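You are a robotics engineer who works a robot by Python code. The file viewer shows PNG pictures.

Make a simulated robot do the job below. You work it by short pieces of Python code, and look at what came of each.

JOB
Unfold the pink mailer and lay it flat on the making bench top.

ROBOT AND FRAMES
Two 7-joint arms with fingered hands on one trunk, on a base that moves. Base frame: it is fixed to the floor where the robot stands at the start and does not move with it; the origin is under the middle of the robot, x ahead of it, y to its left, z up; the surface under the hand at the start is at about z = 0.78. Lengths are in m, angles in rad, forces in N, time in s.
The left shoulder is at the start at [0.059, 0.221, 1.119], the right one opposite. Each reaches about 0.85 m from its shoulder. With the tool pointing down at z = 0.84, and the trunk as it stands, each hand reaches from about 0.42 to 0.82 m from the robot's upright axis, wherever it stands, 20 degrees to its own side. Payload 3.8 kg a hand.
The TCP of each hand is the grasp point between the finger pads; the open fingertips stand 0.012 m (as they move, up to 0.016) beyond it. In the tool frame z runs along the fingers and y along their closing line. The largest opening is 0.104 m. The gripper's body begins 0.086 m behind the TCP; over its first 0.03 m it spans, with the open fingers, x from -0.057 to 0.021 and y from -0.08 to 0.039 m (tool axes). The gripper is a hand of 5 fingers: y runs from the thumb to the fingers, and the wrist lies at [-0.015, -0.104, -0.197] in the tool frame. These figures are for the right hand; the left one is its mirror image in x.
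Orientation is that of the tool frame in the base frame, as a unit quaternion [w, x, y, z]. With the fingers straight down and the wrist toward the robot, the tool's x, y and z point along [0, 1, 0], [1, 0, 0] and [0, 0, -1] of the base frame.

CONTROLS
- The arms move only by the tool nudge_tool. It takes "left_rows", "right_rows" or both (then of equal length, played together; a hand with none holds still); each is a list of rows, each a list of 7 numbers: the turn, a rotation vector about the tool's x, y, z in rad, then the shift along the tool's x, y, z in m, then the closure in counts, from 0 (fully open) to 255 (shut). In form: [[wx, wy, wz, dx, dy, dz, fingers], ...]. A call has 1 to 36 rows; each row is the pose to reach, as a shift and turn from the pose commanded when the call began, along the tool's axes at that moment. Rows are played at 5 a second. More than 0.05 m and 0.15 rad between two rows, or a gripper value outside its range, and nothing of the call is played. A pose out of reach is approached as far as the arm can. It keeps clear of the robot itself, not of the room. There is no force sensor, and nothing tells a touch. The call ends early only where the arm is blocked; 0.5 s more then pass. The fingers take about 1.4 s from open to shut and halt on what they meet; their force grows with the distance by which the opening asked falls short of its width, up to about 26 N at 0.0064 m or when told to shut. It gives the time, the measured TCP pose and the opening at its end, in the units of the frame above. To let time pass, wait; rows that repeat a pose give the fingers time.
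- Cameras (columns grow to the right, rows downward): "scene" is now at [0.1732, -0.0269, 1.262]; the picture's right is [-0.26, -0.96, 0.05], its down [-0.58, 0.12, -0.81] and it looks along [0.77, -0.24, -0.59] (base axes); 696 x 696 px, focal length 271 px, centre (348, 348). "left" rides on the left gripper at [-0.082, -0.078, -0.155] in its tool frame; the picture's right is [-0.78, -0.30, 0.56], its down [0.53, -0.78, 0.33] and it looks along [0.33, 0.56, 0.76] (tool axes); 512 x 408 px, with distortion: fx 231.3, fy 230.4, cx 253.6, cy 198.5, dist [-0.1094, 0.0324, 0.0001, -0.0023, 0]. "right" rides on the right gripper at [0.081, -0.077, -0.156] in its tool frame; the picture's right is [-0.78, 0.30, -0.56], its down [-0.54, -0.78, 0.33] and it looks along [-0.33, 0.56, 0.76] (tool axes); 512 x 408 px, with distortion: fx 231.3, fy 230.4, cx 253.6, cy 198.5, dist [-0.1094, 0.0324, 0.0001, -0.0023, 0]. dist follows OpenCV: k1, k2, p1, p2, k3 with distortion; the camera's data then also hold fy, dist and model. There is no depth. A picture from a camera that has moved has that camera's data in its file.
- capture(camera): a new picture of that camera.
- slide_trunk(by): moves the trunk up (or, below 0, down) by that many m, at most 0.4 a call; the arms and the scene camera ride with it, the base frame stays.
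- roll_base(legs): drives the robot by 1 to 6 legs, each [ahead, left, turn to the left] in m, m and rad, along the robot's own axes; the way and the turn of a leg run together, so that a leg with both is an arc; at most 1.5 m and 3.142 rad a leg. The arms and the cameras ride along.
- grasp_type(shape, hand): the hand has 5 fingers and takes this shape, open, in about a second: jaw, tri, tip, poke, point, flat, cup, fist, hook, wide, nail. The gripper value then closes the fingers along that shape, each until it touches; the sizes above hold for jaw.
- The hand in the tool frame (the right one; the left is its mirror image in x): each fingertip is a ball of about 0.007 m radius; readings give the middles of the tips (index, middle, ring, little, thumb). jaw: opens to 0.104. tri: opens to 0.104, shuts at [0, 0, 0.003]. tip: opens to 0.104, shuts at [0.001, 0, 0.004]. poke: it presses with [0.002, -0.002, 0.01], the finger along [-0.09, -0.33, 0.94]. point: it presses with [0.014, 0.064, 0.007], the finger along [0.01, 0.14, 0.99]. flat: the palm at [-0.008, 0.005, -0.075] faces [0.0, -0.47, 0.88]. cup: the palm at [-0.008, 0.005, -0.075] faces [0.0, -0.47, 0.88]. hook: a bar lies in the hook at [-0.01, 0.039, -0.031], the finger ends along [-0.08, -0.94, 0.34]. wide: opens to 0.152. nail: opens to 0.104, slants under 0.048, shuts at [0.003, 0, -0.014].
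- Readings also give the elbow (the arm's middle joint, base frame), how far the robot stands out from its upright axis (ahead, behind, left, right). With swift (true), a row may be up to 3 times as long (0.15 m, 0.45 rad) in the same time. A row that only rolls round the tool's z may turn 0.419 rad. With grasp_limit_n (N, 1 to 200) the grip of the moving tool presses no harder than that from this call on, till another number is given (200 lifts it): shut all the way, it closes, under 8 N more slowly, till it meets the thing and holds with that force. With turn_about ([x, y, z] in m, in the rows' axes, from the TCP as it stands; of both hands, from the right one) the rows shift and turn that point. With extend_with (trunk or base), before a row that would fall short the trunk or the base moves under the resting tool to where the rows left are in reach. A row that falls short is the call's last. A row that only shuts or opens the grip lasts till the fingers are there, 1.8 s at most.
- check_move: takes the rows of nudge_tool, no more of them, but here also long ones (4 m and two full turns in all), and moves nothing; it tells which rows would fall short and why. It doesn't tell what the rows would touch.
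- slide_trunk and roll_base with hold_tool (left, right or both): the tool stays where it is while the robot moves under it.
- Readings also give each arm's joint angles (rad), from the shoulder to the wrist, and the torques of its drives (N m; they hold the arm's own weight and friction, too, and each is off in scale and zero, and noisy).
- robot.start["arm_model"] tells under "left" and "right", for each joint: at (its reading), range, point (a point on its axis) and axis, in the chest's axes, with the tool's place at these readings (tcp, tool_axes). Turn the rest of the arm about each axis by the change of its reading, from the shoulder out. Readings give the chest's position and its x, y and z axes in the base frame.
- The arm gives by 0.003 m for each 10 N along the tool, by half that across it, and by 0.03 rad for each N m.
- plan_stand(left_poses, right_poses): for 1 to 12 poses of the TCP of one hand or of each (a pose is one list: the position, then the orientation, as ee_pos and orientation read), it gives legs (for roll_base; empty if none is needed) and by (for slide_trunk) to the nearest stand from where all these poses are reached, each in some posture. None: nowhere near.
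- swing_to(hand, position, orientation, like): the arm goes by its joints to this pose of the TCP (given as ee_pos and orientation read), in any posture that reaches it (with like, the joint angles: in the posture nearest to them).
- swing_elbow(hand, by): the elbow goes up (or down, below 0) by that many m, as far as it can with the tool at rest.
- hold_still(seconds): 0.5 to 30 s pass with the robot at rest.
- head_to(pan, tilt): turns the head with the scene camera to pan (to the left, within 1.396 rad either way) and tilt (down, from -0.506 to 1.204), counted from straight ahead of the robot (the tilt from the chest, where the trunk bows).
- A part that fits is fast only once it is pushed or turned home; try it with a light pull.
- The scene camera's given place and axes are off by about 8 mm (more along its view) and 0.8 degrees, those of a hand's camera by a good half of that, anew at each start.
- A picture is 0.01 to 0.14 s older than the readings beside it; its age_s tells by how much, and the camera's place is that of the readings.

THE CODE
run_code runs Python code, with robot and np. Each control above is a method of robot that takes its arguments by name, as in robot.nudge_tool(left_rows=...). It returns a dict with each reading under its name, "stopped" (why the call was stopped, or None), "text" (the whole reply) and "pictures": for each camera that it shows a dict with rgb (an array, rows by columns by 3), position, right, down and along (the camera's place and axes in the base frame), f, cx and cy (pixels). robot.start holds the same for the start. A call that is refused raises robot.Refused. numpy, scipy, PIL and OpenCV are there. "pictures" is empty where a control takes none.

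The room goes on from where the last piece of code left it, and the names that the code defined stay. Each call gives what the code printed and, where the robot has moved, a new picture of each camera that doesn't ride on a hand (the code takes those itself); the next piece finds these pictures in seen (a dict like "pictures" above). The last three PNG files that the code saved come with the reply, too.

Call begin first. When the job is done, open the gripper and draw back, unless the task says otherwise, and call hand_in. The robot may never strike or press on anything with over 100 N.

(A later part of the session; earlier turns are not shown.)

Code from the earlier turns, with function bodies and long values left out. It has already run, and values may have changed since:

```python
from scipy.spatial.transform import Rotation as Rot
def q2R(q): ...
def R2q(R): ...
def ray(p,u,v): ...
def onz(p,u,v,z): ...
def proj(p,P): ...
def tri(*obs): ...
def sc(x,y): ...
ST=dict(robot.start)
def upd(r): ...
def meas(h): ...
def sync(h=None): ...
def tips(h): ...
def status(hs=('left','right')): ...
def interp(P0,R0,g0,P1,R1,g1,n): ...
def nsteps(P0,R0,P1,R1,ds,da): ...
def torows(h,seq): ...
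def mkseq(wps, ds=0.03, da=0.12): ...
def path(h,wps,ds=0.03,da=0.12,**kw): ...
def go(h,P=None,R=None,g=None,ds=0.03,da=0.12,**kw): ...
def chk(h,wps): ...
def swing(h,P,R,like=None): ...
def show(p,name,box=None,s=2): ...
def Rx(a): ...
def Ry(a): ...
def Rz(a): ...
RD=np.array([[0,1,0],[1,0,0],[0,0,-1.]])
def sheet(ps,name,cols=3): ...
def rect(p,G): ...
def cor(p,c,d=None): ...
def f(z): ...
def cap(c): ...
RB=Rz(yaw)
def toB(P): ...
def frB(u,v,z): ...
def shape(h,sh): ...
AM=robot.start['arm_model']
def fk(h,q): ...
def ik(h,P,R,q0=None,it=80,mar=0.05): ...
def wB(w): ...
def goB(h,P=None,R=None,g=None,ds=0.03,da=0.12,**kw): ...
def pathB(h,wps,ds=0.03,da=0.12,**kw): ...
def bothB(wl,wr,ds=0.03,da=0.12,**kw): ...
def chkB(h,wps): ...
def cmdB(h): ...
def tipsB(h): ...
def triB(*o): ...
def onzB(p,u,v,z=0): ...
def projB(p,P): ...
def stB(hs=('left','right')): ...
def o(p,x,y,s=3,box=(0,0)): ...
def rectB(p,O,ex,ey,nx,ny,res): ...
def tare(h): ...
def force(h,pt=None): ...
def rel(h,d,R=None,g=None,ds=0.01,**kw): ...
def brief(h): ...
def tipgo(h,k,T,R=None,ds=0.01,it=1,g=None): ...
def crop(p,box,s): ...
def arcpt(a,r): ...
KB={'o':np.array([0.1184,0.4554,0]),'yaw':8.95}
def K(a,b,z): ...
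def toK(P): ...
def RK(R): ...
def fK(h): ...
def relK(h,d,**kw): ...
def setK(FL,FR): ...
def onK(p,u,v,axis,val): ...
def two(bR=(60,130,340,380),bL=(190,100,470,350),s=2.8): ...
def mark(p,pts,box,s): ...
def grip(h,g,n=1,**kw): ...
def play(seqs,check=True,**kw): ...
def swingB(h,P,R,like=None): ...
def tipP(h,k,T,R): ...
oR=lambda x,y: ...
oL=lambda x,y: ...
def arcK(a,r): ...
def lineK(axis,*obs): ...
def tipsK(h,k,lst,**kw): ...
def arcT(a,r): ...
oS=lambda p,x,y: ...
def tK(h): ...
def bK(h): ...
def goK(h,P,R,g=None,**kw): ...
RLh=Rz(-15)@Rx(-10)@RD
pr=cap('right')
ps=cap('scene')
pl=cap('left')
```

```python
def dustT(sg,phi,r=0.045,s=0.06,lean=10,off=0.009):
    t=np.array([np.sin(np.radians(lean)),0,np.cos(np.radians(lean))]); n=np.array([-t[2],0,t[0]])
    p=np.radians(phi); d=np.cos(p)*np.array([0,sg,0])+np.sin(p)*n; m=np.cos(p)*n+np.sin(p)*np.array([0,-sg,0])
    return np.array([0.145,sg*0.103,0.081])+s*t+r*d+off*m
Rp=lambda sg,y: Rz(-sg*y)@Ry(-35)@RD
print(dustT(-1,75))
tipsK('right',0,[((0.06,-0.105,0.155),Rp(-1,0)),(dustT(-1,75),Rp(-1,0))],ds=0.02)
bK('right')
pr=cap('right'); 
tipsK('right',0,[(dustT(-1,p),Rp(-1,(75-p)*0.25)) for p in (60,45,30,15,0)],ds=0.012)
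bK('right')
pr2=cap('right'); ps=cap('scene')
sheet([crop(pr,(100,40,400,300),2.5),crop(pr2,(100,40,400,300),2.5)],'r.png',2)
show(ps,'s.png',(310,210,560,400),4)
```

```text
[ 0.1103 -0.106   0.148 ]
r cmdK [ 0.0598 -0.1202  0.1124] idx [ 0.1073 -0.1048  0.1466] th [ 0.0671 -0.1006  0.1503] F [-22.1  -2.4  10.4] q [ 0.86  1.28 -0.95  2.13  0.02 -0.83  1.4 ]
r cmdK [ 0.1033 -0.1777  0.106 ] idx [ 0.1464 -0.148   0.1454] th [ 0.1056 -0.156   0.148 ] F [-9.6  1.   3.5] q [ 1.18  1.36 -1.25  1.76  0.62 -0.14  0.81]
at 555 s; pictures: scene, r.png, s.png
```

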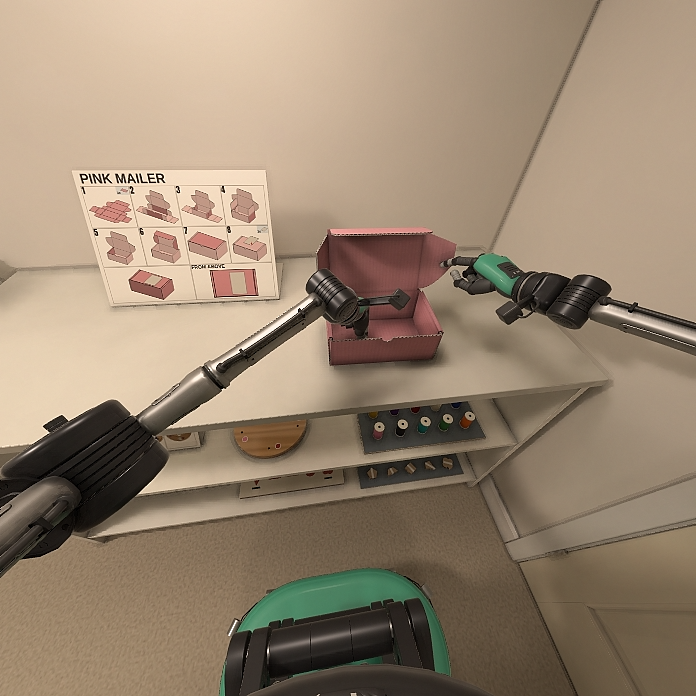

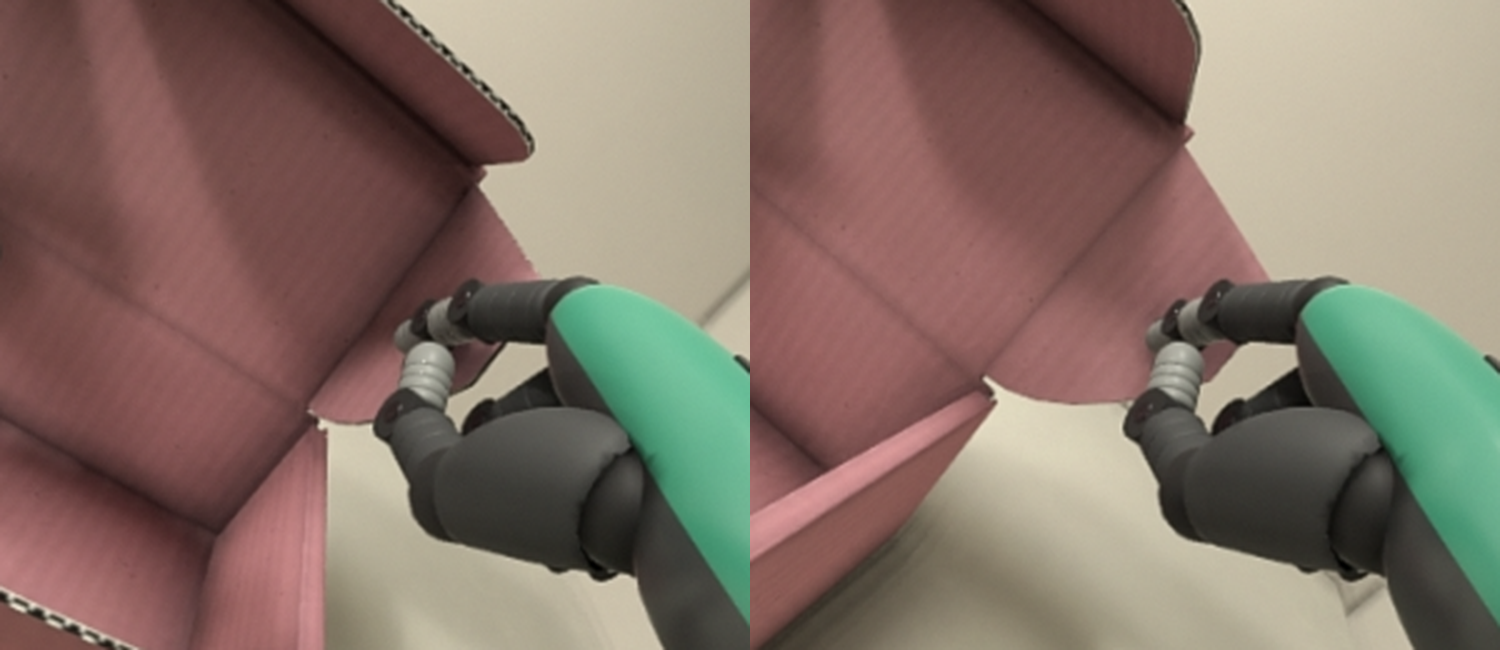

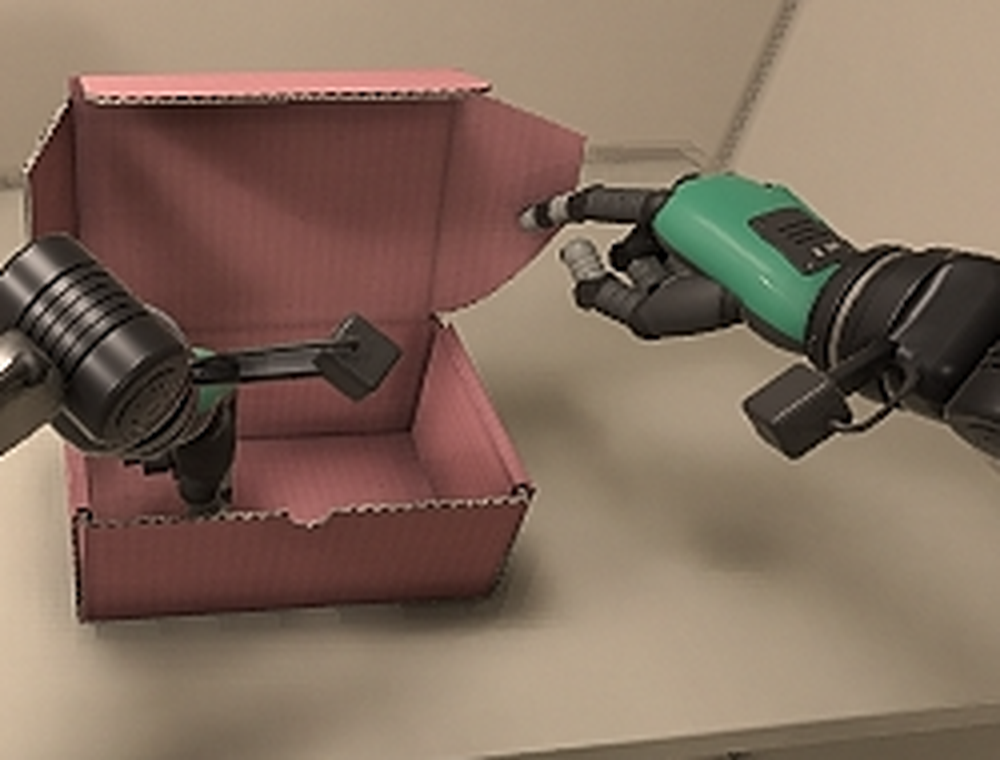

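```python
tipsK('right',0,[(dustT(-1,p,lean=l),Rp(-1,y)) for p,l,y in ((5,20,22),(-10,24,25),(-20,25,28),(-28,26,30))],ds=0.012)
bK('right')
pr=cap('right'); ps=cap('scene')
tipsK('right',0,[((0.15,-0.16,0.14),Rp(-1,25)),((0.10,-0.17,0.14),Rp(-1,20))],ds=0.02)
pr2=cap('right'); ps2=cap('scene')
sheet([crop(pr,(100,40,400,300),2.5),crop(pr2,(100,40,400,300),2.5)],'r.png',2)
sheet([crop(ps,(310,200,500,380),4),crop(ps2,(310,200,500,380),4)],'s.png',2)
```

```text
r cmdK [ 0.1451 -0.184   0.0925] idx [ 0.1806 -0.1476  0.1317] th [ 0.1421 -0.1633  0.1342] F [ 26.1  12.1 -11. ] q [ 2.06  1.08 -2.41  1.38  0.84  0.36  0.88]
at 559 s; pictures: scene, r.png, s.png
```

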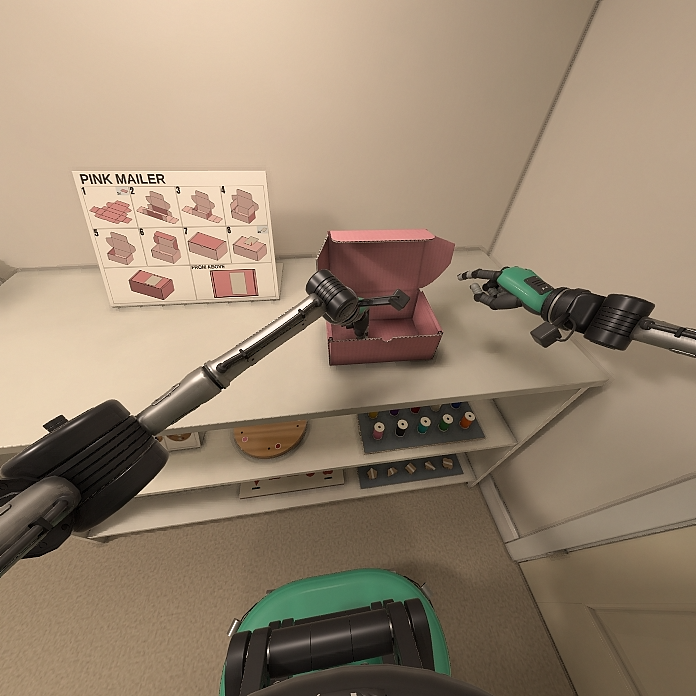

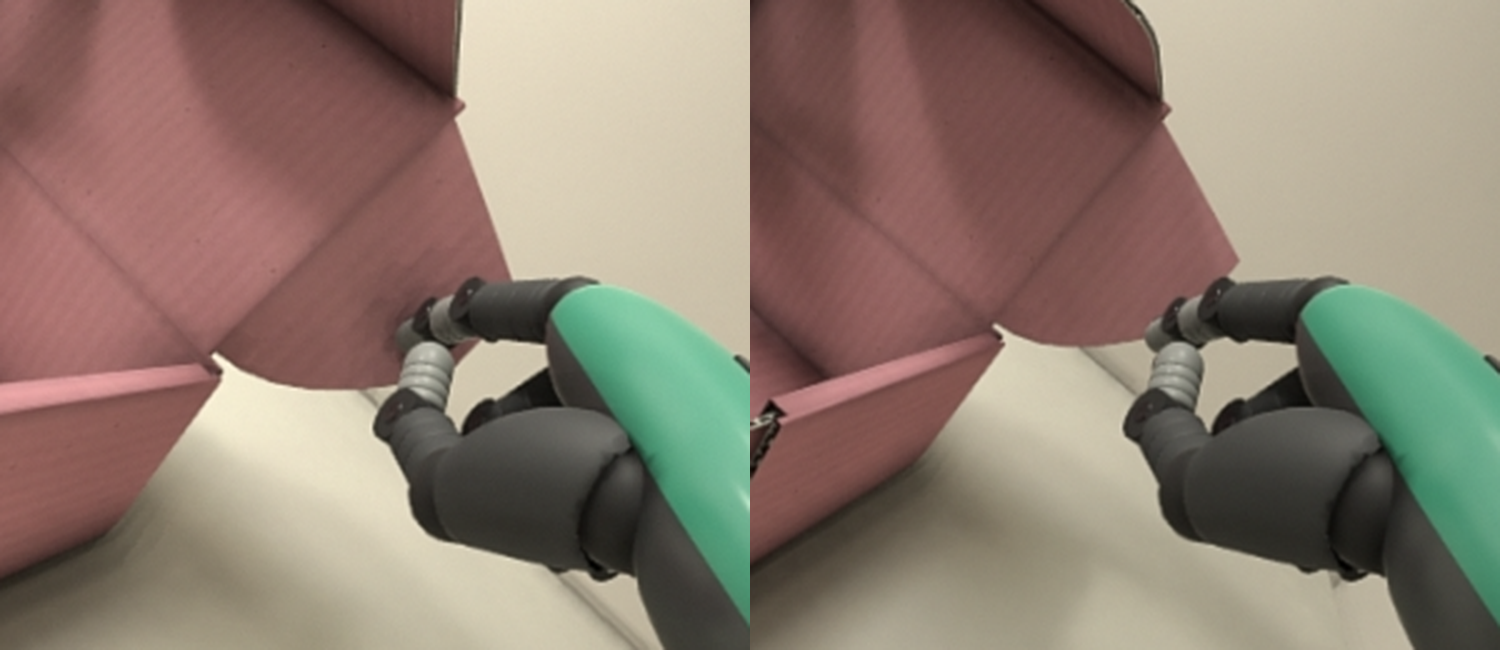

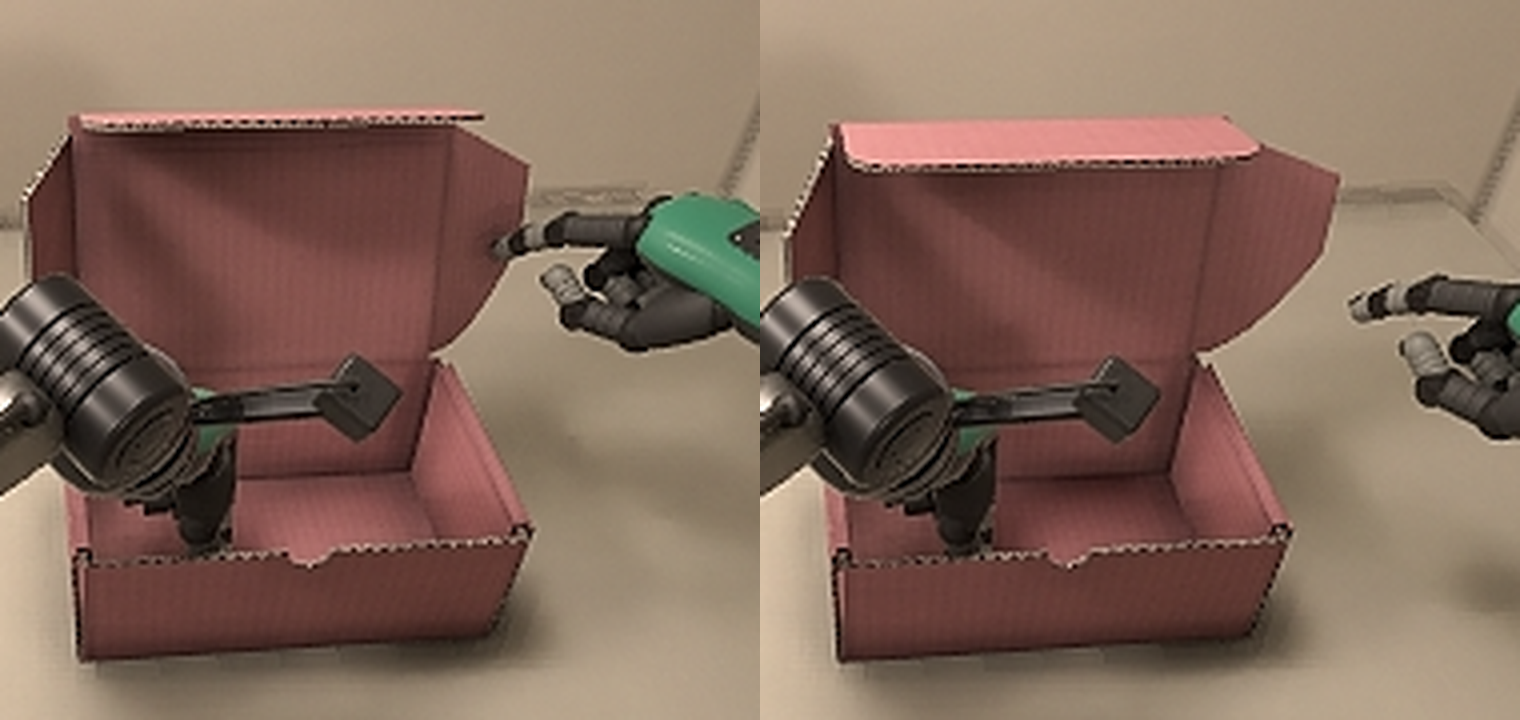

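```python
from scipy.optimize import least_squares
from PIL import Image, ImageDraw
c=toK(triB(o(pr2,1239-750,261,2.5,(100,40)),o(ps2,1339-760,176,4,(310,200)))[0]); print(c)
c0=toK(triB(o(pr2,1000-750,326,2.5,(100,40)),o(ps2,1200-760,352,4,(310,200)))[0]); print(c0)
c1=toK(triB(o(pr2,1169-750,107,2.5,(100,40)),o(ps2,1226-760,117,4,(310,200)))[0]); print(c1)
```

```text
[ 0.1733 -0.1745  0.1799]
[ 0.1465 -0.1084  0.0858]
[ 0.1727 -0.1021  0.2136]
at 559 s; pictures: none, as the robot has not moved
```

```python
G=dict(A0=0.0015,A1=0.1395,Bs=0.113,Hf=0.0795,Hb=0.0795,Ho=0.0795,Sp=0.007,Hi=0.076,Be=0.1085,E=0.064,L=0.135,Bl=0.103,D=0.072,T=0.076,Bt=0.098)
ANG=dict(front=84,back=86,lid=-8,tuck=100,dustL=60,dustR=-5,outL=90,outR=90,spL=90,spR=90,inL=90,inR=90,efL=90,efR=90,ebL=90,ebR=90)
def child(Fr,org,out,ang):
    P,R=Fr; out=np.array(out,float); z=np.array([0,0,1.]); y=np.cross(z,out); t=np.radians(ang)
    Rl=np.c_[np.cos(t)*out+np.sin(t)*z,y,np.cos(t)*z-np.sin(t)*out]
    return (P+R@np.array([org[0],org[1],0]),R@Rl)
def frames(A,G=G,base=None):
    F={'base':base or (np.array([0,0,0.0015]),np.eye(3))}
    am=(G['A0']+G['A1'])/2
    F['front']=child(F['base'],(G['A0'],0),(-1,0,0),A['front']); F['back']=child(F['base'],(G['A1'],0),(1,0,0),A['back'])
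    F['lid']=child(F['back'],(G['Hb'],0),(1,0,0),A['lid']); F['tuck']=child(F['lid'],(G['L'],0),(1,0,0),A['tuck'])
    for s,sg in (('L',1),('R',-1)):
        F['out'+s]=child(F['base'],(am,sg*G['Bs']),(0,sg,0),A['out'+s]); F['sp'+s]=child(F['out'+s],(G['Ho'],0),(1,0,0),A['sp'+s]); F['in'+s]=child(F['sp'+s],(G['Sp'],0),(1,0,0),A['in'+s])
        F['ef'+s]=child(F['front'],(0,-sg*G['Be']),(0,-sg,0),A['ef'+s]); F['eb'+s]=child(F['back'],(0,sg*G['Be']),(0,sg,0),A['eb'+s]); F['dust'+s]=child(F['lid'],(0,sg*G['Bl']),(0,sg,0),A['dust'+s])
    return F
def outl(G=G):
    rc=lambda l,w:[(0,-w),(l,-w),(l,w),(0,w)]
    O={'base':[(G['A0'],-G['Bs']),(G['A1'],-G['Bs']),(G['A1'],G['Bs']),(G['A0'],G['Bs'])],'front':rc(G['Hf'],G['Be']),'back':rc(G['Hb'],G['Be']),'lid':rc(G['L'],G['Bl']),'tuck':rc(G['T'],G['Bt'])}
    for s,sg in (('L',1),('R',-1)):
        O['out'+s]=rc(G['Ho'],G.get('Wo',0.0685));O['sp'+s]=rc(G['Sp'],G.get('Wi',0.065));O['in'+s]=rc(G['Hi'],G.get('Wi',0.065))
        e=[(0,0.003),(G['E'],G.get('E0',0.003)),(G['E'],G.get('E1',0.075)),(0,0.075)]
        O['ef'+s]=[(x,sg*y) for x,y in e];O['eb'+s]=[(x,-sg*y) for x,y in e]
        O['dust'+s]=[(x,-sg*y) for x,y in [(0,0.004),(0.03,0.017),(0.055,0.04),(G['D'],0.066),(G['D'],0.103),(0,0.128)]]
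    return O
def pt(F,n,x,y,z=0): return F[n][0]+F[n][1]@np.array([x,y,z])
def KK(X,kb=None):
    kb=kb or KB; return kb['o']+np.atleast_2d(X)@Rz(kb['yaw']).T
def ov(p,box=None,s=3,A=None,kb=None,col=(0,255,255),base=None,only=None):
    box=box or (0,0,p['rgb'].shape[1],p['rgb'].shape[0]); c=crop(p,box,s); im=Image.fromarray(c['rgb']); d=ImageDraw.Draw(im)
    F=frames(A or ANG,G,base); O=outl(G)
    for n in (only or O):
        X=np.array([pt(F,n,*q) for q in O[n]+O[n][:1]]); X=np.vstack([np.linspace(X[i],X[i+1],6) for i in range(len(X)-1)])
        uv=np.array(projB(p,KK(X,kb))).reshape(-1,2); uv=(uv-np.array(box[:2])+.5)*s-.5
        if np.abs(uv).max()<6000: d.line([tuple(q) for q in uv],fill=col,width=1)
    return dict(rgb=np.array(im))
sheet([ov(pr2,(20,30,340,330),2.5),ov(ps2,(300,200,500,380),4)],'r.png',2)
```

```text
at 559 s; pictures: r.png
```

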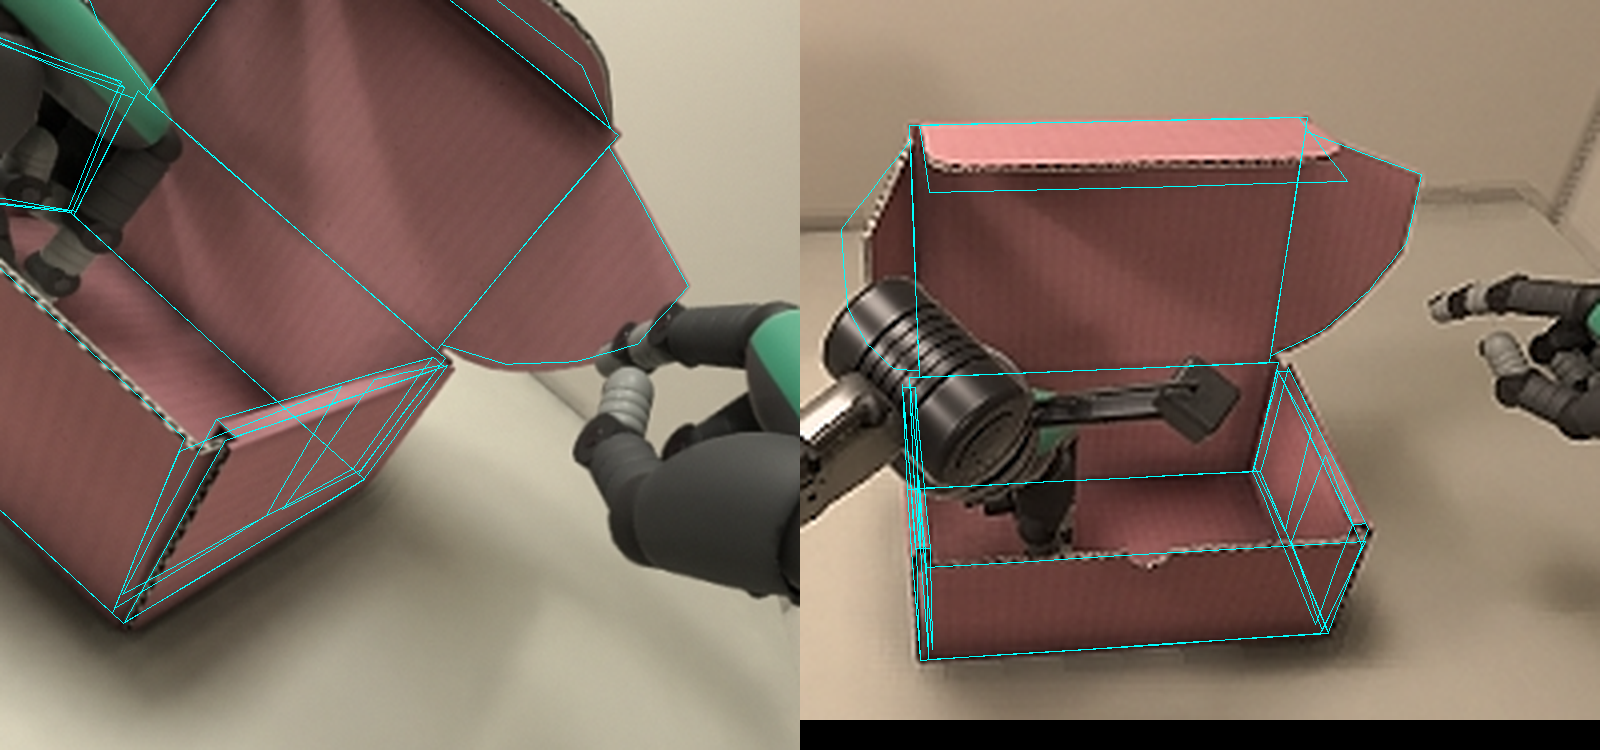

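```python
ANG.update(dustL=70,tuck=93)
print([ (j['range']) for j in robot.start['arm_model']['right']['joints']] if 'joints' in robot.start['arm_model']['right'] else robot.start['arm_model']['right'])
def tuckpose(sg,phi,beta,r=0.052,y=0.08,back=0.0,lid=-8):
    A=dict(ANG,tuck=phi,lid=lid); F=frames(A); P,R=F['tuck']; b=np.radians(beta)
    yt=-R[:,2]; zt=-sg*np.cos(b)*R[:,1]-np.sin(b)*R[:,0]; Rt=np.c_[np.cross(yt,zt),yt,zt]
    return pt(F,'tuck',r,sg*y)-back*zt,Rt
for beta in (20,35,50):
    w=[tuckpose(-1,93,beta,back=0.06)]+[tuckpose(-1,p,beta) for p in (93,70,45,20,0,-25)]
    print(beta,chkB('right',[(K(*P),RK(R)) for P,R in w]))
```

```text
{'at': [0.61121, 1.87728, -0.2447, 2.04989, 1.64829, -1.03132, 0.45134], 'range': [[-1.15192, 2.96706], [-0.40143, 2.56563], [-2.56563, 2.56563], [0.03491, 2.51327], [-2.86234, 2.86234], [-2.00713, 2.00713], [-3.00197, 3.00197]], 'point': [[0.0397, -0.152, 0.0002], [0.0397, -0.221, 0.0002], [0.0245, -0.3045, 0.0219], [0.0165, -0.5016, 0.0833], [0.1194, -0.4883, 0.1171], [0.3206, -0.4047, 0.1645], [0.3608, -0.4047, 0.1269]], 'axis': [[0.0, -1.0, 0.0001], [-0.8189, 0.0, -0.574], [-0.1732, -0.9534, 0.2471], [-0.3326, 0.2928, 0.8965], [0.9025, 0.3746, 0.2125], [0.2986, -0.8998, 0.3182], [0.73, 0.0005, -0.6835]], 'slides': [False, False, False, False, False, False, False], 'tcp': [0.4574, -0.3896, -0.0119], 'tool_axes': [[-0.0006, 1.0, 0.0001], [0.9852, 0.0005, 0.1716], [0.1716, 0.0002, -0.9852]]}
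20 right hand would fall short: row 7 (row 7: the arm is stretched; short by 0.012 m and 0.209 rad; no clear posture reaches the last pose from here; it does with the base 0.1 m ahead and 0.0 to the left; it does with the tool turned by [0.07, -0.14, -0.506] rad about the base axes; with extend_with the robot looks for a place from which the rows are in reach)
35 right hand would fall short: row 7 (row 7: the arm is stretched; short by 0.017 m and 0.314 rad; no clear posture reaches the last pose from here; it does with the base 0.1 m ahead and 0.0 to the left and the trunk moved by -0.15; it does with the tool turned by [0.087, -0.227, -0.471] rad about the base axes; with extend_with the robot looks for a place from which the rows are in reach)
50 right hand would fall short: row 7 (row 7: the arm is stretched; short by 0.019 m and 0.349 rad; no clear posture reaches the last pose from here; it does with the base 0.2 m ahead and 0.0 to the left; with extend_with the robot looks for a place from which the rows are in reach)
at 559 s; pictures: scene
```

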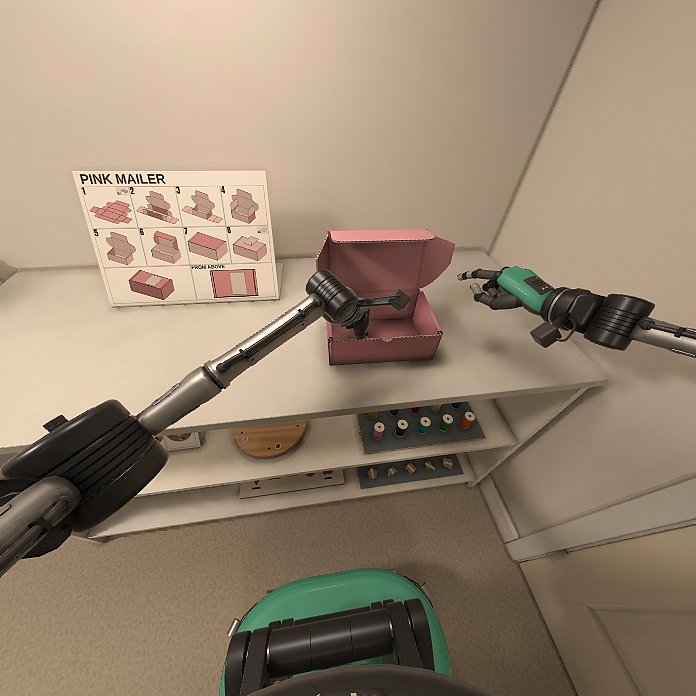

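```python
goK('right',(-0.04,-0.22,0.14),Rz(35)@Ry(-35)@RD)
goK('left',(0.06,0.035,0.011),RLh,ds=0.004); bK('left')
t0=tipsB('left')[0].copy()
rel('left',(-0.085,0.0,0),ds=0.012); bK('left')
d=tipsB('left')[0]-t0; print(d)
ps=cap('scene'); pr=cap('right')
kb=dict(o=KB['o']+np.array([d[0],d[1],0]),yaw=KB['yaw'])
sheet([ov(pr,(0,0,340,330),2.3,kb=kb),ov(ps,(300,220,520,410),4,kb=kb)],'r.png',2)
```

```text
l cmdK [0.06  0.035 0.011] idx [0.0619 0.0298 0.0106] th [0.0569 0.0379 0.012 ] F [ 0.2  1.4 -5.9] q [ 1.14  0.07 -1.06  1.27  0.53 -1.14  0.78]
l cmdK [-0.0249  0.032   0.011 ] idx [-0.0215  0.0264  0.0113] th [-0.0234  0.0352  0.0124] F [-2.1 -0.7 -7.4] q [ 1.01  0.17 -1.1   1.64  0.41 -1.31  0.94]
[-0.0835 -0.0004  0.0007]
at 563 s; pictures: scene, r.png
```

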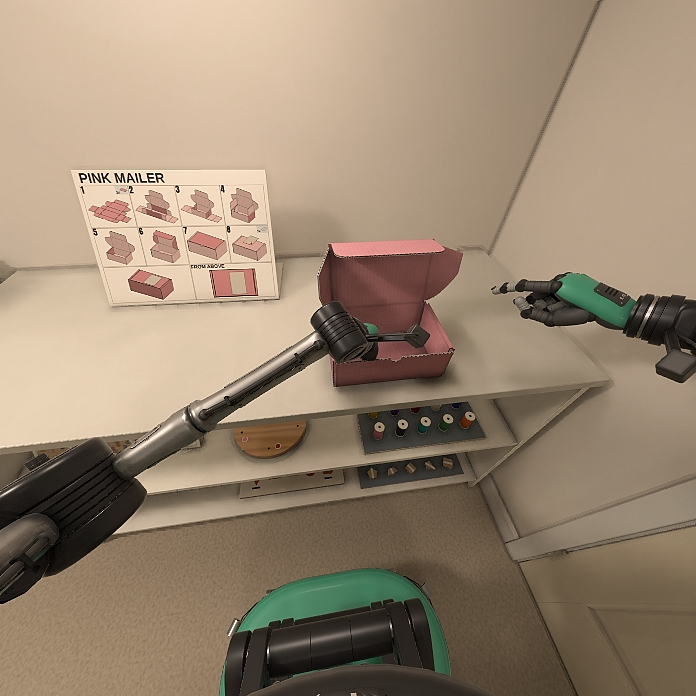

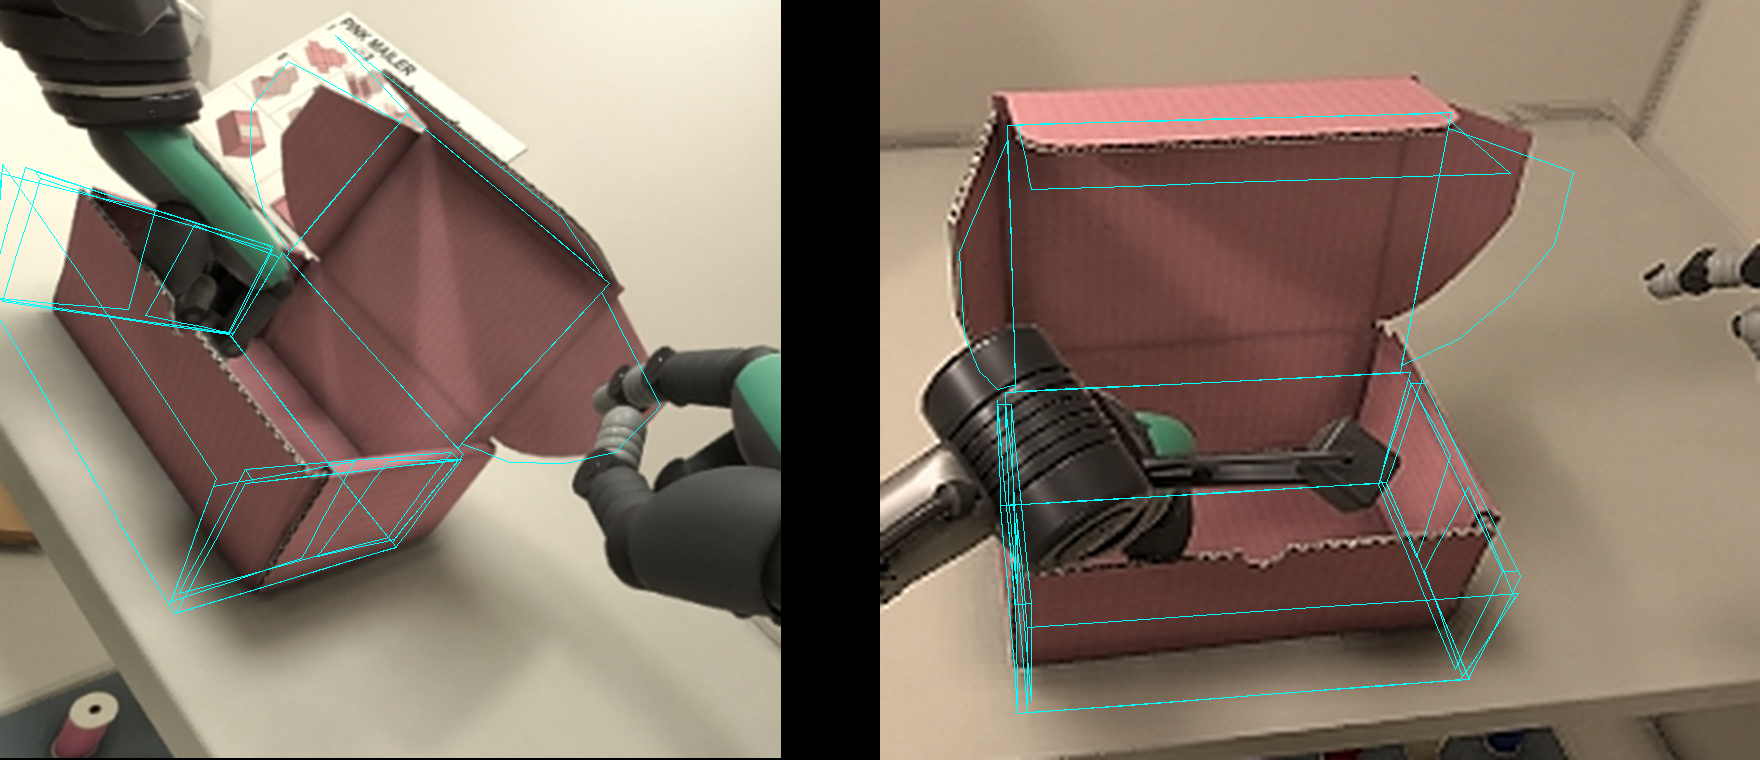

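```python
def fit(obs,angs=(),pose=True,geo=(),apply=True):
    # obs: list of (o(...), panel, x, y[,z])
    def un(x):
        kb=dict(o=KB['o'].copy(),yaw=KB['yaw']);i=0
        if pose: kb['o']=np.array([x[0],x[1],0]);kb['yaw']=x[2]*100;i=3
        A=dict(ANG);g=dict(G)
        for n in angs: A[n]=x[i]*100;i+=1
        for n in geo: g[n]=x[i];i+=1
        return kb,A,g
    def res(x):
        kb,A,g=un(x);F=frames(A,g);r=[]
        for ob in obs:
            (p,u,v),n=ob[:2];q=[(eval(e,{},g) if isinstance(e,str) else e) for e in ob[2:]]
            r+=list(np.array(projB(p,KK(pt(F,n,*q),kb))).ravel()[:2]-(u,v))
        return np.array(r)
    x0=([KB['o'][0],KB['o'][1],KB['yaw']/100] if pose else [])+[ANG[n]/100 for n in angs]+[G[n] for n in geo]
    s=least_squares(res,x0,loss='soft_l1',x_scale=0.01);kb,A,g=un(s.x)
    print('KB',np.round(kb['o'],4),round(kb['yaw'],1),{n:round(A[n],1) for n in angs},{n:round(g[n],4) for n in geo},'res',np.round(np.hypot(*res(s.x).reshape(-1,2).T),1))
    if apply: KB.update(kb);ANG.update(A);G.update(g)
S=lambda x,y:o(ps,x-880,y,4,(300,220)); Rr=lambda x,y:o(pr,x,y,2.3,(0,0))
fit([(S(1018,665),'base',0,0.1145,-0.0015),(S(1455,628),'base',0,-0.1145,-0.0015),(S(1415,77),'lid','L','-Bl'),(S(998,97),'lid','L','Bl'),(Rr(259,594),'base',0,-0.1145,-0.0015),(Rr(622,291),'lid','L','-Bl'),(Rr(426,125),'lid','L','Bl'),(S(1531,135),'dustR','D',0.103),(Rr(320,86),'dustL','D',-0.103),(S(951,215),'dustL','D',-0.103),(S(1240,137),'tuck','T',0)],('lid','dustL','dustR','tuck'))
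sheet([ov(pr,(0,0,340,330),2.3),ov(ps,(300,220,520,410),4)],'r.png',2)
for beta,lid in ((20,-8),(20,0),(25,5)):
    w=[tuckpose(-1,93,beta,back=0.06)]+[tuckpose(-1,p,beta,lid=lid) for p in (93,70,45,20,0,-25)]
    print(beta,chkB('right',[(K(*P),RK(R)) for P,R in w]))
```

```text
KB [0.0553 0.4623 0.    ] 0.5 {'lid': np.float64(-6.5), 'dustL': np.float64(69.8), 'dustR': np.float64(-3.8), 'tuck': np.float64(90.3)} {} res [1.  2.8 0.2 1.8 0.8 0.3 1.3 0.7 0.7 1.5 3.3]
20 right hand would fall short: row 7 (row 7: joint 3, 7 at its end (1 is at the shoulder); short by 0.022 m and 0.471 rad; another posture of the arm reaches the last pose; with extend_with the robot looks for a place from which the rows are in reach)
20 right hand would fall short: row 7 (row 7: joint 3, 7 at its end (1 is at the shoulder); short by 0.015 m and 0.332 rad; another posture of the arm reaches the last pose; with extend_with the robot looks for a place from which the rows are in reach)
25 right hand would fall short: row 7 (row 7: joint 2, 7 at its end (1 is at the shoulder); short by 0.005 m and 0.087 rad; another posture of the arm reaches the last pose; with extend_with the robot looks for a place from which the rows are in reach)
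at 563 s; pictures: scene, r.png
```

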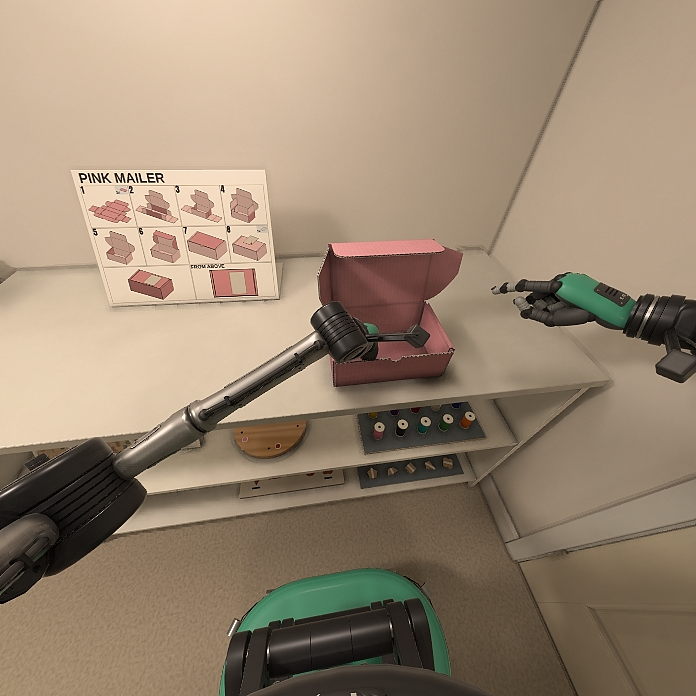

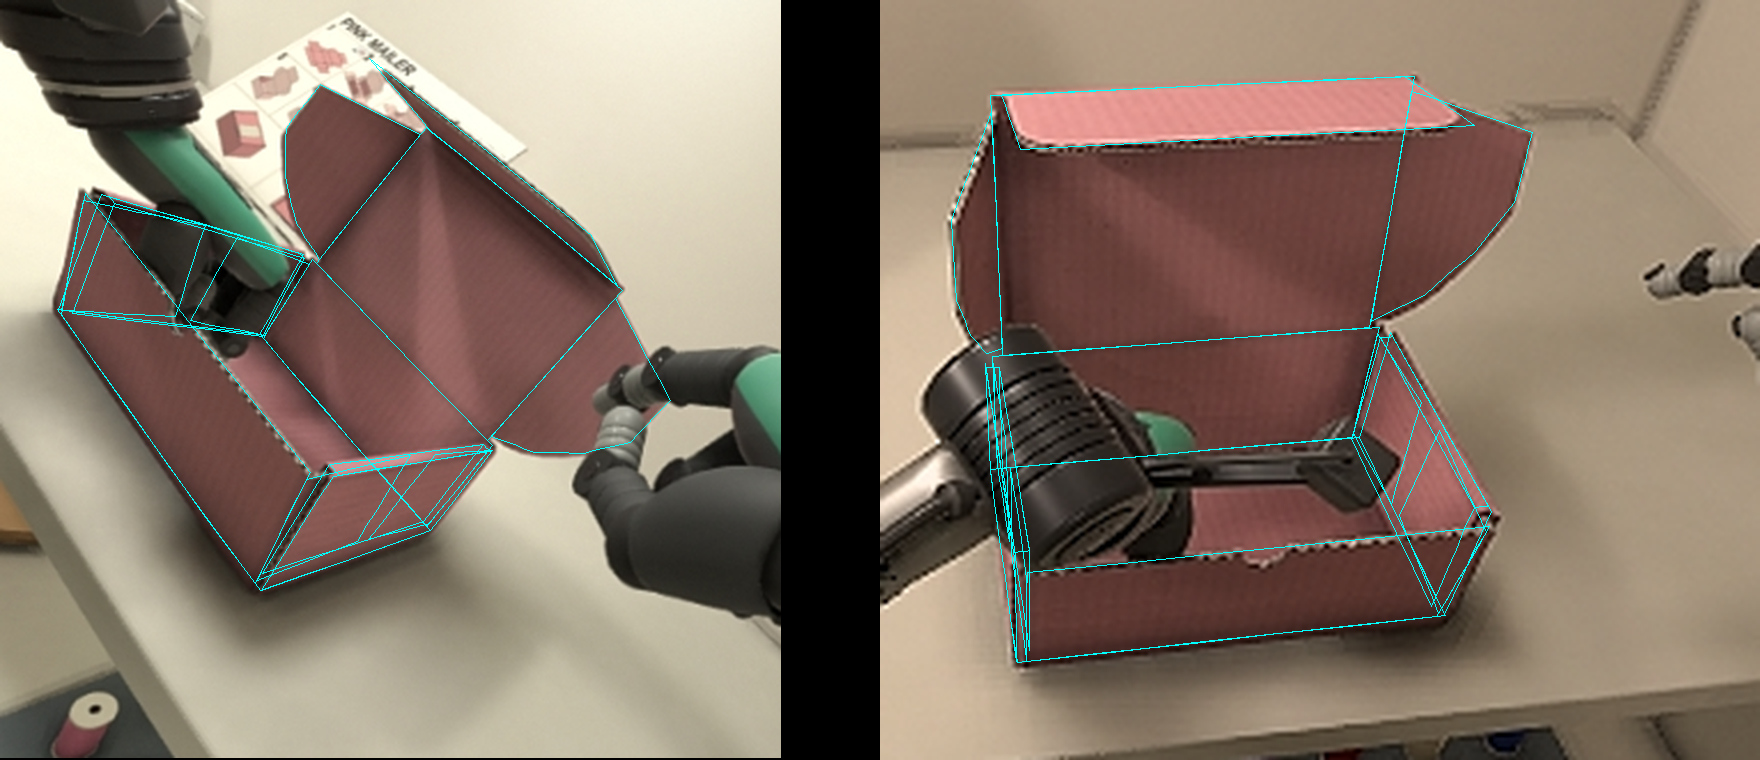

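```python
print(np.round(ST['right_joint angles'],2))
def ikc(h,P,R,q0,it=60,w=0.15):
    # IK with drift to mid-range
    lo,hi=np.array(AM[h]['range']).T;mid=(lo+hi)/2;q=np.array(q0,float)
    for i in range(it):
        p,r,pts,axs=fk(h,q);e=np.r_[P-p,0.25*Rot.from_matrix(R@r.T).as_rotvec()]
        J=np.r_[np.cross(axs,p-pts).T,0.25*axs.T];Jp=J.T@np.linalg.inv(J@J.T+1e-4*np.eye(6))
        g=-((q-mid)/((hi-lo)/2))**5*w*(i<it-8)
        dq=Jp@e+(np.eye(7)-Jp@J)@g;q=np.clip(q+dq*min(1,0.3/max(1e-9,np.abs(dq).max())),lo+.03,hi-.03)
    return q,np.linalg.norm(e),pts
def postures(h,wps,n=30,seed=0):
    rng=np.random.default_rng(seed);lo,hi=np.array(AM[h]['range']).T;out=[]
    W=[(frB(*P),RB@R) for P,R in wps]
    for k in range(n):
        q=lo+(hi-lo)*rng.uniform(.15,.85,7) if k else np.array(ST[h+'_joint angles'])
        q,e,_=ikc(h,*W[0],q,80)
        if e>2e-3 or any(np.abs(q-o_[1][0]).max()<0.5 for o_ in out): continue
        qs=[q];es=0
        for w_ in W[1:]:
            q,e,_=ikc(h,*w_,q,20);qs.append(q);es=max(es,e)
        qs=np.array(qs);out.append((min((qs-lo).min(),(hi-qs).min())-es*50,qs,es))
    out.sort(key=lambda x:-x[0])
    for m,qs,es in out[:5]: print(round(m,2),round(es,4),np.round(qs[0],2),np.round(qs[-1],2))
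    return out
for beta,lid in ((20,0),(35,0)):
    w=[tuckpose(-1,90,beta,back=0.06)]+[tuckpose(-1,p,beta,lid=lid) for p in (90,70,45,20,0,-25)]
    out=postures('right',[(K(*P),RK(R)) for P,R in w]); print()
```

```text
[ 0.91  1.87 -1.12  1.98  0.25  0.41  1.24]
0.44 0.0 [ 0.79  0.25  0.51  1.1   2.04 -1.57 -1.14] [ 1.32  0.58 -0.34  0.93  1.53 -1.52  0.79]
-2.55 0.0516 [ 1.46  1.06 -1.72  1.1  -2.36 -1.42 -1.97] [ 2.27  0.67 -2.54  0.94 -2.83 -1.08  0.25]
-6.54 0.1314 [ 0.7   0.66 -0.1   1.1  -0.39  1.31  1.72] [ 2.32  0.65 -2.54  0.98  0.34  1.04  2.97]
-6.54 0.1314 [ 1.03  1.02 -1.02  1.1   0.4   1.32  1.33] [ 2.32  0.65 -2.54  0.98  0.34  1.04  2.97]

0.37 0.0 [ 0.68  0.    0.72  1.5   1.75 -1.47 -1.09] [ 1.52  0.52 -0.48  0.75  1.4  -1.64  0.63]
-6.31 0.1269 [ 0.41  0.57  0.16  1.5  -0.59  1.    1.73] [ 2.28  0.53 -2.54  0.79  0.14  1.19  2.97]
-6.31 0.1269 [ 0.43  0.97 -0.25  1.5   0.1   0.91  1.3 ] [ 2.28  0.53 -2.54  0.79  0.14  1.19  2.97]
-6.31 0.1269 [ 1.03  1.28 -1.18  1.5   0.74  1.05  0.92] [ 2.28  0.53 -2.54  0.79  0.14  1.19  2.97]
-6.44 0.1294 [ 1.27  1.29 -1.49  1.5  -2.31 -1.1  -2.28] [ 2.28  0.53 -2.54  0.76 -2.83 -1.25  0.23]
at 563 s; pictures: none, as the robot has not moved
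```

```python
def swpath(h,q1,q0=None,n=11):
    q0=np.array(ST[h+'_joint angles'] if q0 is None else q0);sx=1 if h=='right' else -1
    for t in np.linspace(0,1,n):
        p,r,pts,_=fk(h,q0+(q1-q0)*t); print(round(t,1),'tcp',np.round(toB(p),2),'cam',np.round(toB(p+r@[sx*.081,-.077,-.156]),2),'wr',np.round(toB(pts[5]),2),'el',np.round(toB(pts[3]),2))
P,R=tuckpose(-1,90,25,back=0.13); Pp,Rpp=K(*P),RK(R); print(Pp)
q1,e,_=ikc('right',frB(*Pp),RB@Rpp,[0.75,0.17,0.58,1.23,1.95,-1.54,-1.12]); print(np.round(q1,2),e)
swpath('right',q1)
```

```text
[0.1257 0.2651 0.2351]
[ 0.72  0.32  0.63  1.18  2.05 -1.59 -1.08] 4.224670905695013e-16
0.0 tcp [0.06 0.25 0.15] cam [-0.11  0.23  0.23] wr [-0.1   0.13  0.25] el [-0.4   0.11  0.38]
0.1 tcp [0.14 0.24 0.2 ] cam [-0.05  0.25  0.25] wr [-0.05  0.15  0.27] el [-0.37  0.11  0.35]
0.2 tcp [0.19 0.23 0.24] cam [0.01 0.26 0.27] wr [-0.02  0.16  0.3 ] el [-0.34  0.11  0.32]
0.3 tcp [0.23 0.21 0.27] cam [0.05 0.27 0.3 ] wr [0.01 0.17 0.32] el [-0.31  0.11  0.29]
0.4 tcp [0.24 0.2  0.28] cam [0.07 0.27 0.33] wr [0.03 0.17 0.34] el [-0.29  0.12  0.26]
0.5 tcp [0.25 0.2  0.28] cam [0.08 0.26 0.35] wr [0.04 0.15 0.35] el [-0.27  0.14  0.23]
0.6 tcp [0.24 0.21 0.27] cam [0.07 0.24 0.35] wr [0.05 0.13 0.35] el [-0.25  0.16  0.2 ]
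0.7 tcp [0.22 0.23 0.25] cam [0.05 0.22 0.34] wr [0.05 0.11 0.32] el [-0.23  0.19  0.17]
0.8 tcp [0.2  0.25 0.25] cam [0.03 0.19 0.31] wr [0.05 0.09 0.28] el [-0.22  0.22  0.15]
0.9 tcp [0.17 0.26 0.24] cam [0.   0.17 0.26] wr [0.04 0.08 0.22] el [-0.21  0.25  0.12]
1.0 tcp [0.13 0.27 0.24] cam [-0.03  0.16  0.19] wr [0.04 0.08 0.15] el [-0.21  0.29  0.1 ]
at 563 s; pictures: none, as the robot has not moved
```

```python
relK('left',(0,0,0.012)); goK('left',(0.06,0.035,0.023),RLh,ds=0.015); tare('left'); goK('left',(0.06,0.035,0.007),RLh,ds=0.006); bK('left')
Pp=np.array([0.05,0.28,0.245])
q1,e,_=ikc('right',frB(*Pp),RB@Rpp,q1); print(np.round(q1,2),e)
r=swingB('right',Pp,Rpp,list(map(float,q1))); print(ST['stopped']); bK('right')
shape('right','tri'); grip('right',130)
for beta,lid in ((25,0),(25,-5)):
    w=[tuckpose(-1,90,beta,back=0.06)]+[tuckpose(-1,p,beta,lid=lid) for p in (90,70,45,20,0,-25,-35)]
    print(beta,chkB('right',[(K(*P),RK(R)) for P,R in w]))
pr=cap('right'); show(ov(pr,None,2),'r.png',None,1); print(ST['right_fingertips'])
```

```text
l cmdK [0.06  0.035 0.007] idx [0.0583 0.031  0.0128] th [0.057  0.0404 0.0128] F [  2.5  -2.3 -13.2] q [ 1.05  0.13 -1.09  1.51  0.43 -1.26  0.92]
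[ 0.48  0.25  0.7   1.56  2.14 -1.53 -0.94] 2.5575332801702955e-16
Traceback (most recent call last):
  File "code92", line 5, in <module>
    r=swingB('right',Pp,Rpp,list(map(float,q1))); print(ST['stopped']); bK('right')
  File "code49", line 3, in swingB
    def swingB(h,P,R,like=None): return swing(h,frB(*P),RB@R,like)
                                        ~~~~~^^^^^^^^^^^^^^^^^^^^^
  File "code3", line 63, in swing
    r=upd(robot.swing_to(hand=h,position=[float(x) for x in P],orientation=R2q(R),**kw))
          ~~~~~~~~~~~~~~^^^^^^^^^^^^^^^^^^^^^^^^^^^^^^^^^^^^^^^^^^^^^^^^^^^^^^^^^^^^^^^
Refused: it found no way there; nothing moved
at 566 s; pictures: scene
```

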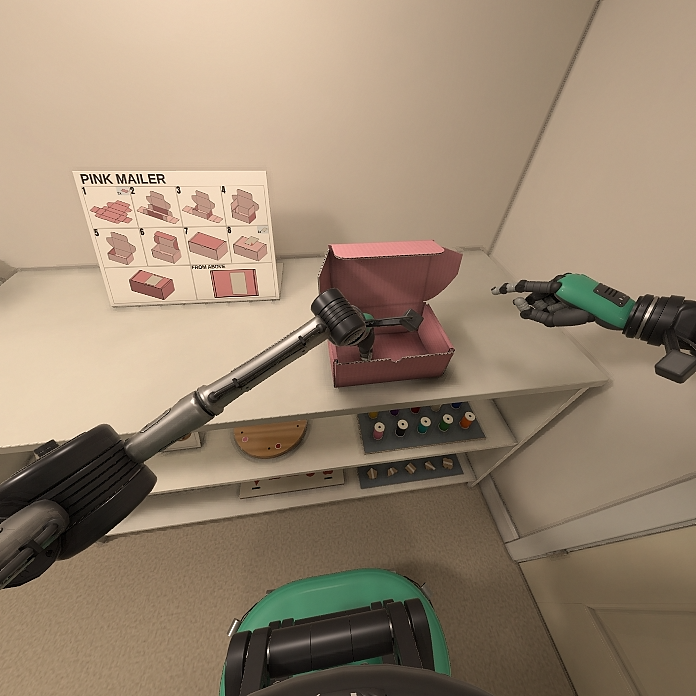

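```python
def swq(h,q):
    p,r,_,_=fk(h,np.array(q)); return swing(h,p,r,list(map(float,q)))
q0=np.array(ST['right_joint angles']); swpath('right',q1,n=7)
swq('right',(q0+q1)/2); bK('right')
swq('right',q1); bK('right')
shape('right','tri'); grip('right',130)
for beta,lid in ((25,0),(25,-5)):
    w=[tuckpose(-1,90,beta,back=0.06)]+[tuckpose(-1,p,beta,lid=lid) for p in (90,70,45,20,0,-25,-35)]
    print(beta,chkB('right',[(K(*P),RK(R)) for P,R in w]))
pr=cap('right'); show(ov(pr,None,2),'r.png',None,1); print(ST['right_fingertips'])
```

```text
0.0 tcp [0.05 0.25 0.14] cam [-0.12  0.23  0.23] wr [-0.1   0.13  0.25] el [-0.4   0.11  0.38]
0.2 tcp [0.16 0.27 0.21] cam [-0.03  0.29  0.26] wr [-0.03  0.18  0.27] el [-0.35  0.11  0.33]
0.3 tcp [0.21 0.28 0.26] cam [0.03 0.32 0.3 ] wr [0.01 0.21 0.31] el [-0.31  0.12  0.27]
0.5 tcp [0.22 0.29 0.27] cam [0.04 0.32 0.34] wr [0.02 0.21 0.33] el [-0.28  0.15  0.21]
0.7 tcp [0.19 0.31 0.26] cam [0.02 0.28 0.34] wr [0.02 0.18 0.32] el [-0.26  0.19  0.15]
0.8 tcp [0.13 0.31 0.26] cam [-0.03  0.22  0.3 ] wr [0.   0.13 0.26] el [-0.26  0.24  0.1 ]
1.0 tcp [0.05 0.28 0.24] cam [-0.1   0.17  0.2 ] wr [-0.04  0.09  0.16] el [-0.27  0.31  0.07]
r cmdK [ 0.163  -0.1695  0.2652] idx [ 0.2064 -0.1536  0.3096] th [ 0.1648 -0.1587  0.307 ] F [-18.1  -1.1   4.4] q [ 0.82  1.23 -0.45  1.78  1.22 -0.41  0.28]
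Traceback (most recent call last):
  File "code93", line 6, in <module>
    swq('right',q1); bK('right')
    ~~~^^^^^^^^^^^^
  File "code93", line 3, in swq
    p,r,_,_=fk(h,np.array(q)); return swing(h,p,r,list(map(float,q)))
                                      ~~~~~^^^^^^^^^^^^^^^^^^^^^^^^^^
  File "code3", line 63, in swing
    r=upd(robot.swing_to(hand=h,position=[float(x) for x in P],orientation=R2q(R),**kw))
          ~~~~~~~~~~~~~~^^^^^^^^^^^^^^^^^^^^^^^^^^^^^^^^^^^^^^^^^^^^^^^^^^^^^^^^^^^^^^^
Refused: it found no way there; nothing moved
at 568 s; pictures: scene
```

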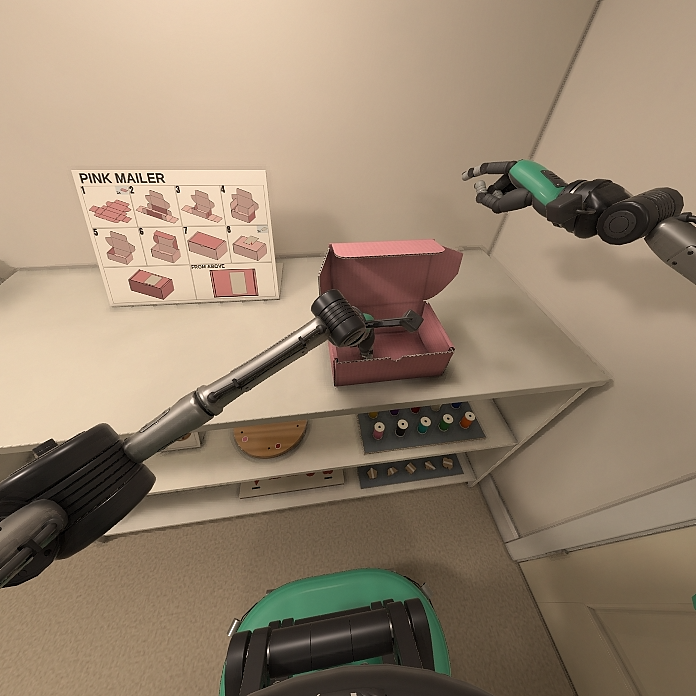

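```python
for beta,lid in ((25,0),(35,0),(45,5)):
    w=[tuckpose(-1,90,beta,back=0.1),tuckpose(-1,90,beta,back=0.05)]+[tuckpose(-1,p,beta,lid=lid) for p in (90,70,45,20,0,-25,-35)]
    print(beta,chkB('right',[(K(*P),RK(R)) for P,R in w]))
```

```text
25 every row is in reach
35 right hand would fall short: row 9 (row 9: the arm is stretched; short by 0.003 m and 0.035 rad; the last pose is in reach with the trunk moved by -0.05 m; with extend_with the robot looks for a place from which the rows are in reach)
45 every row is in reach
at 568 s; pictures: scene
```

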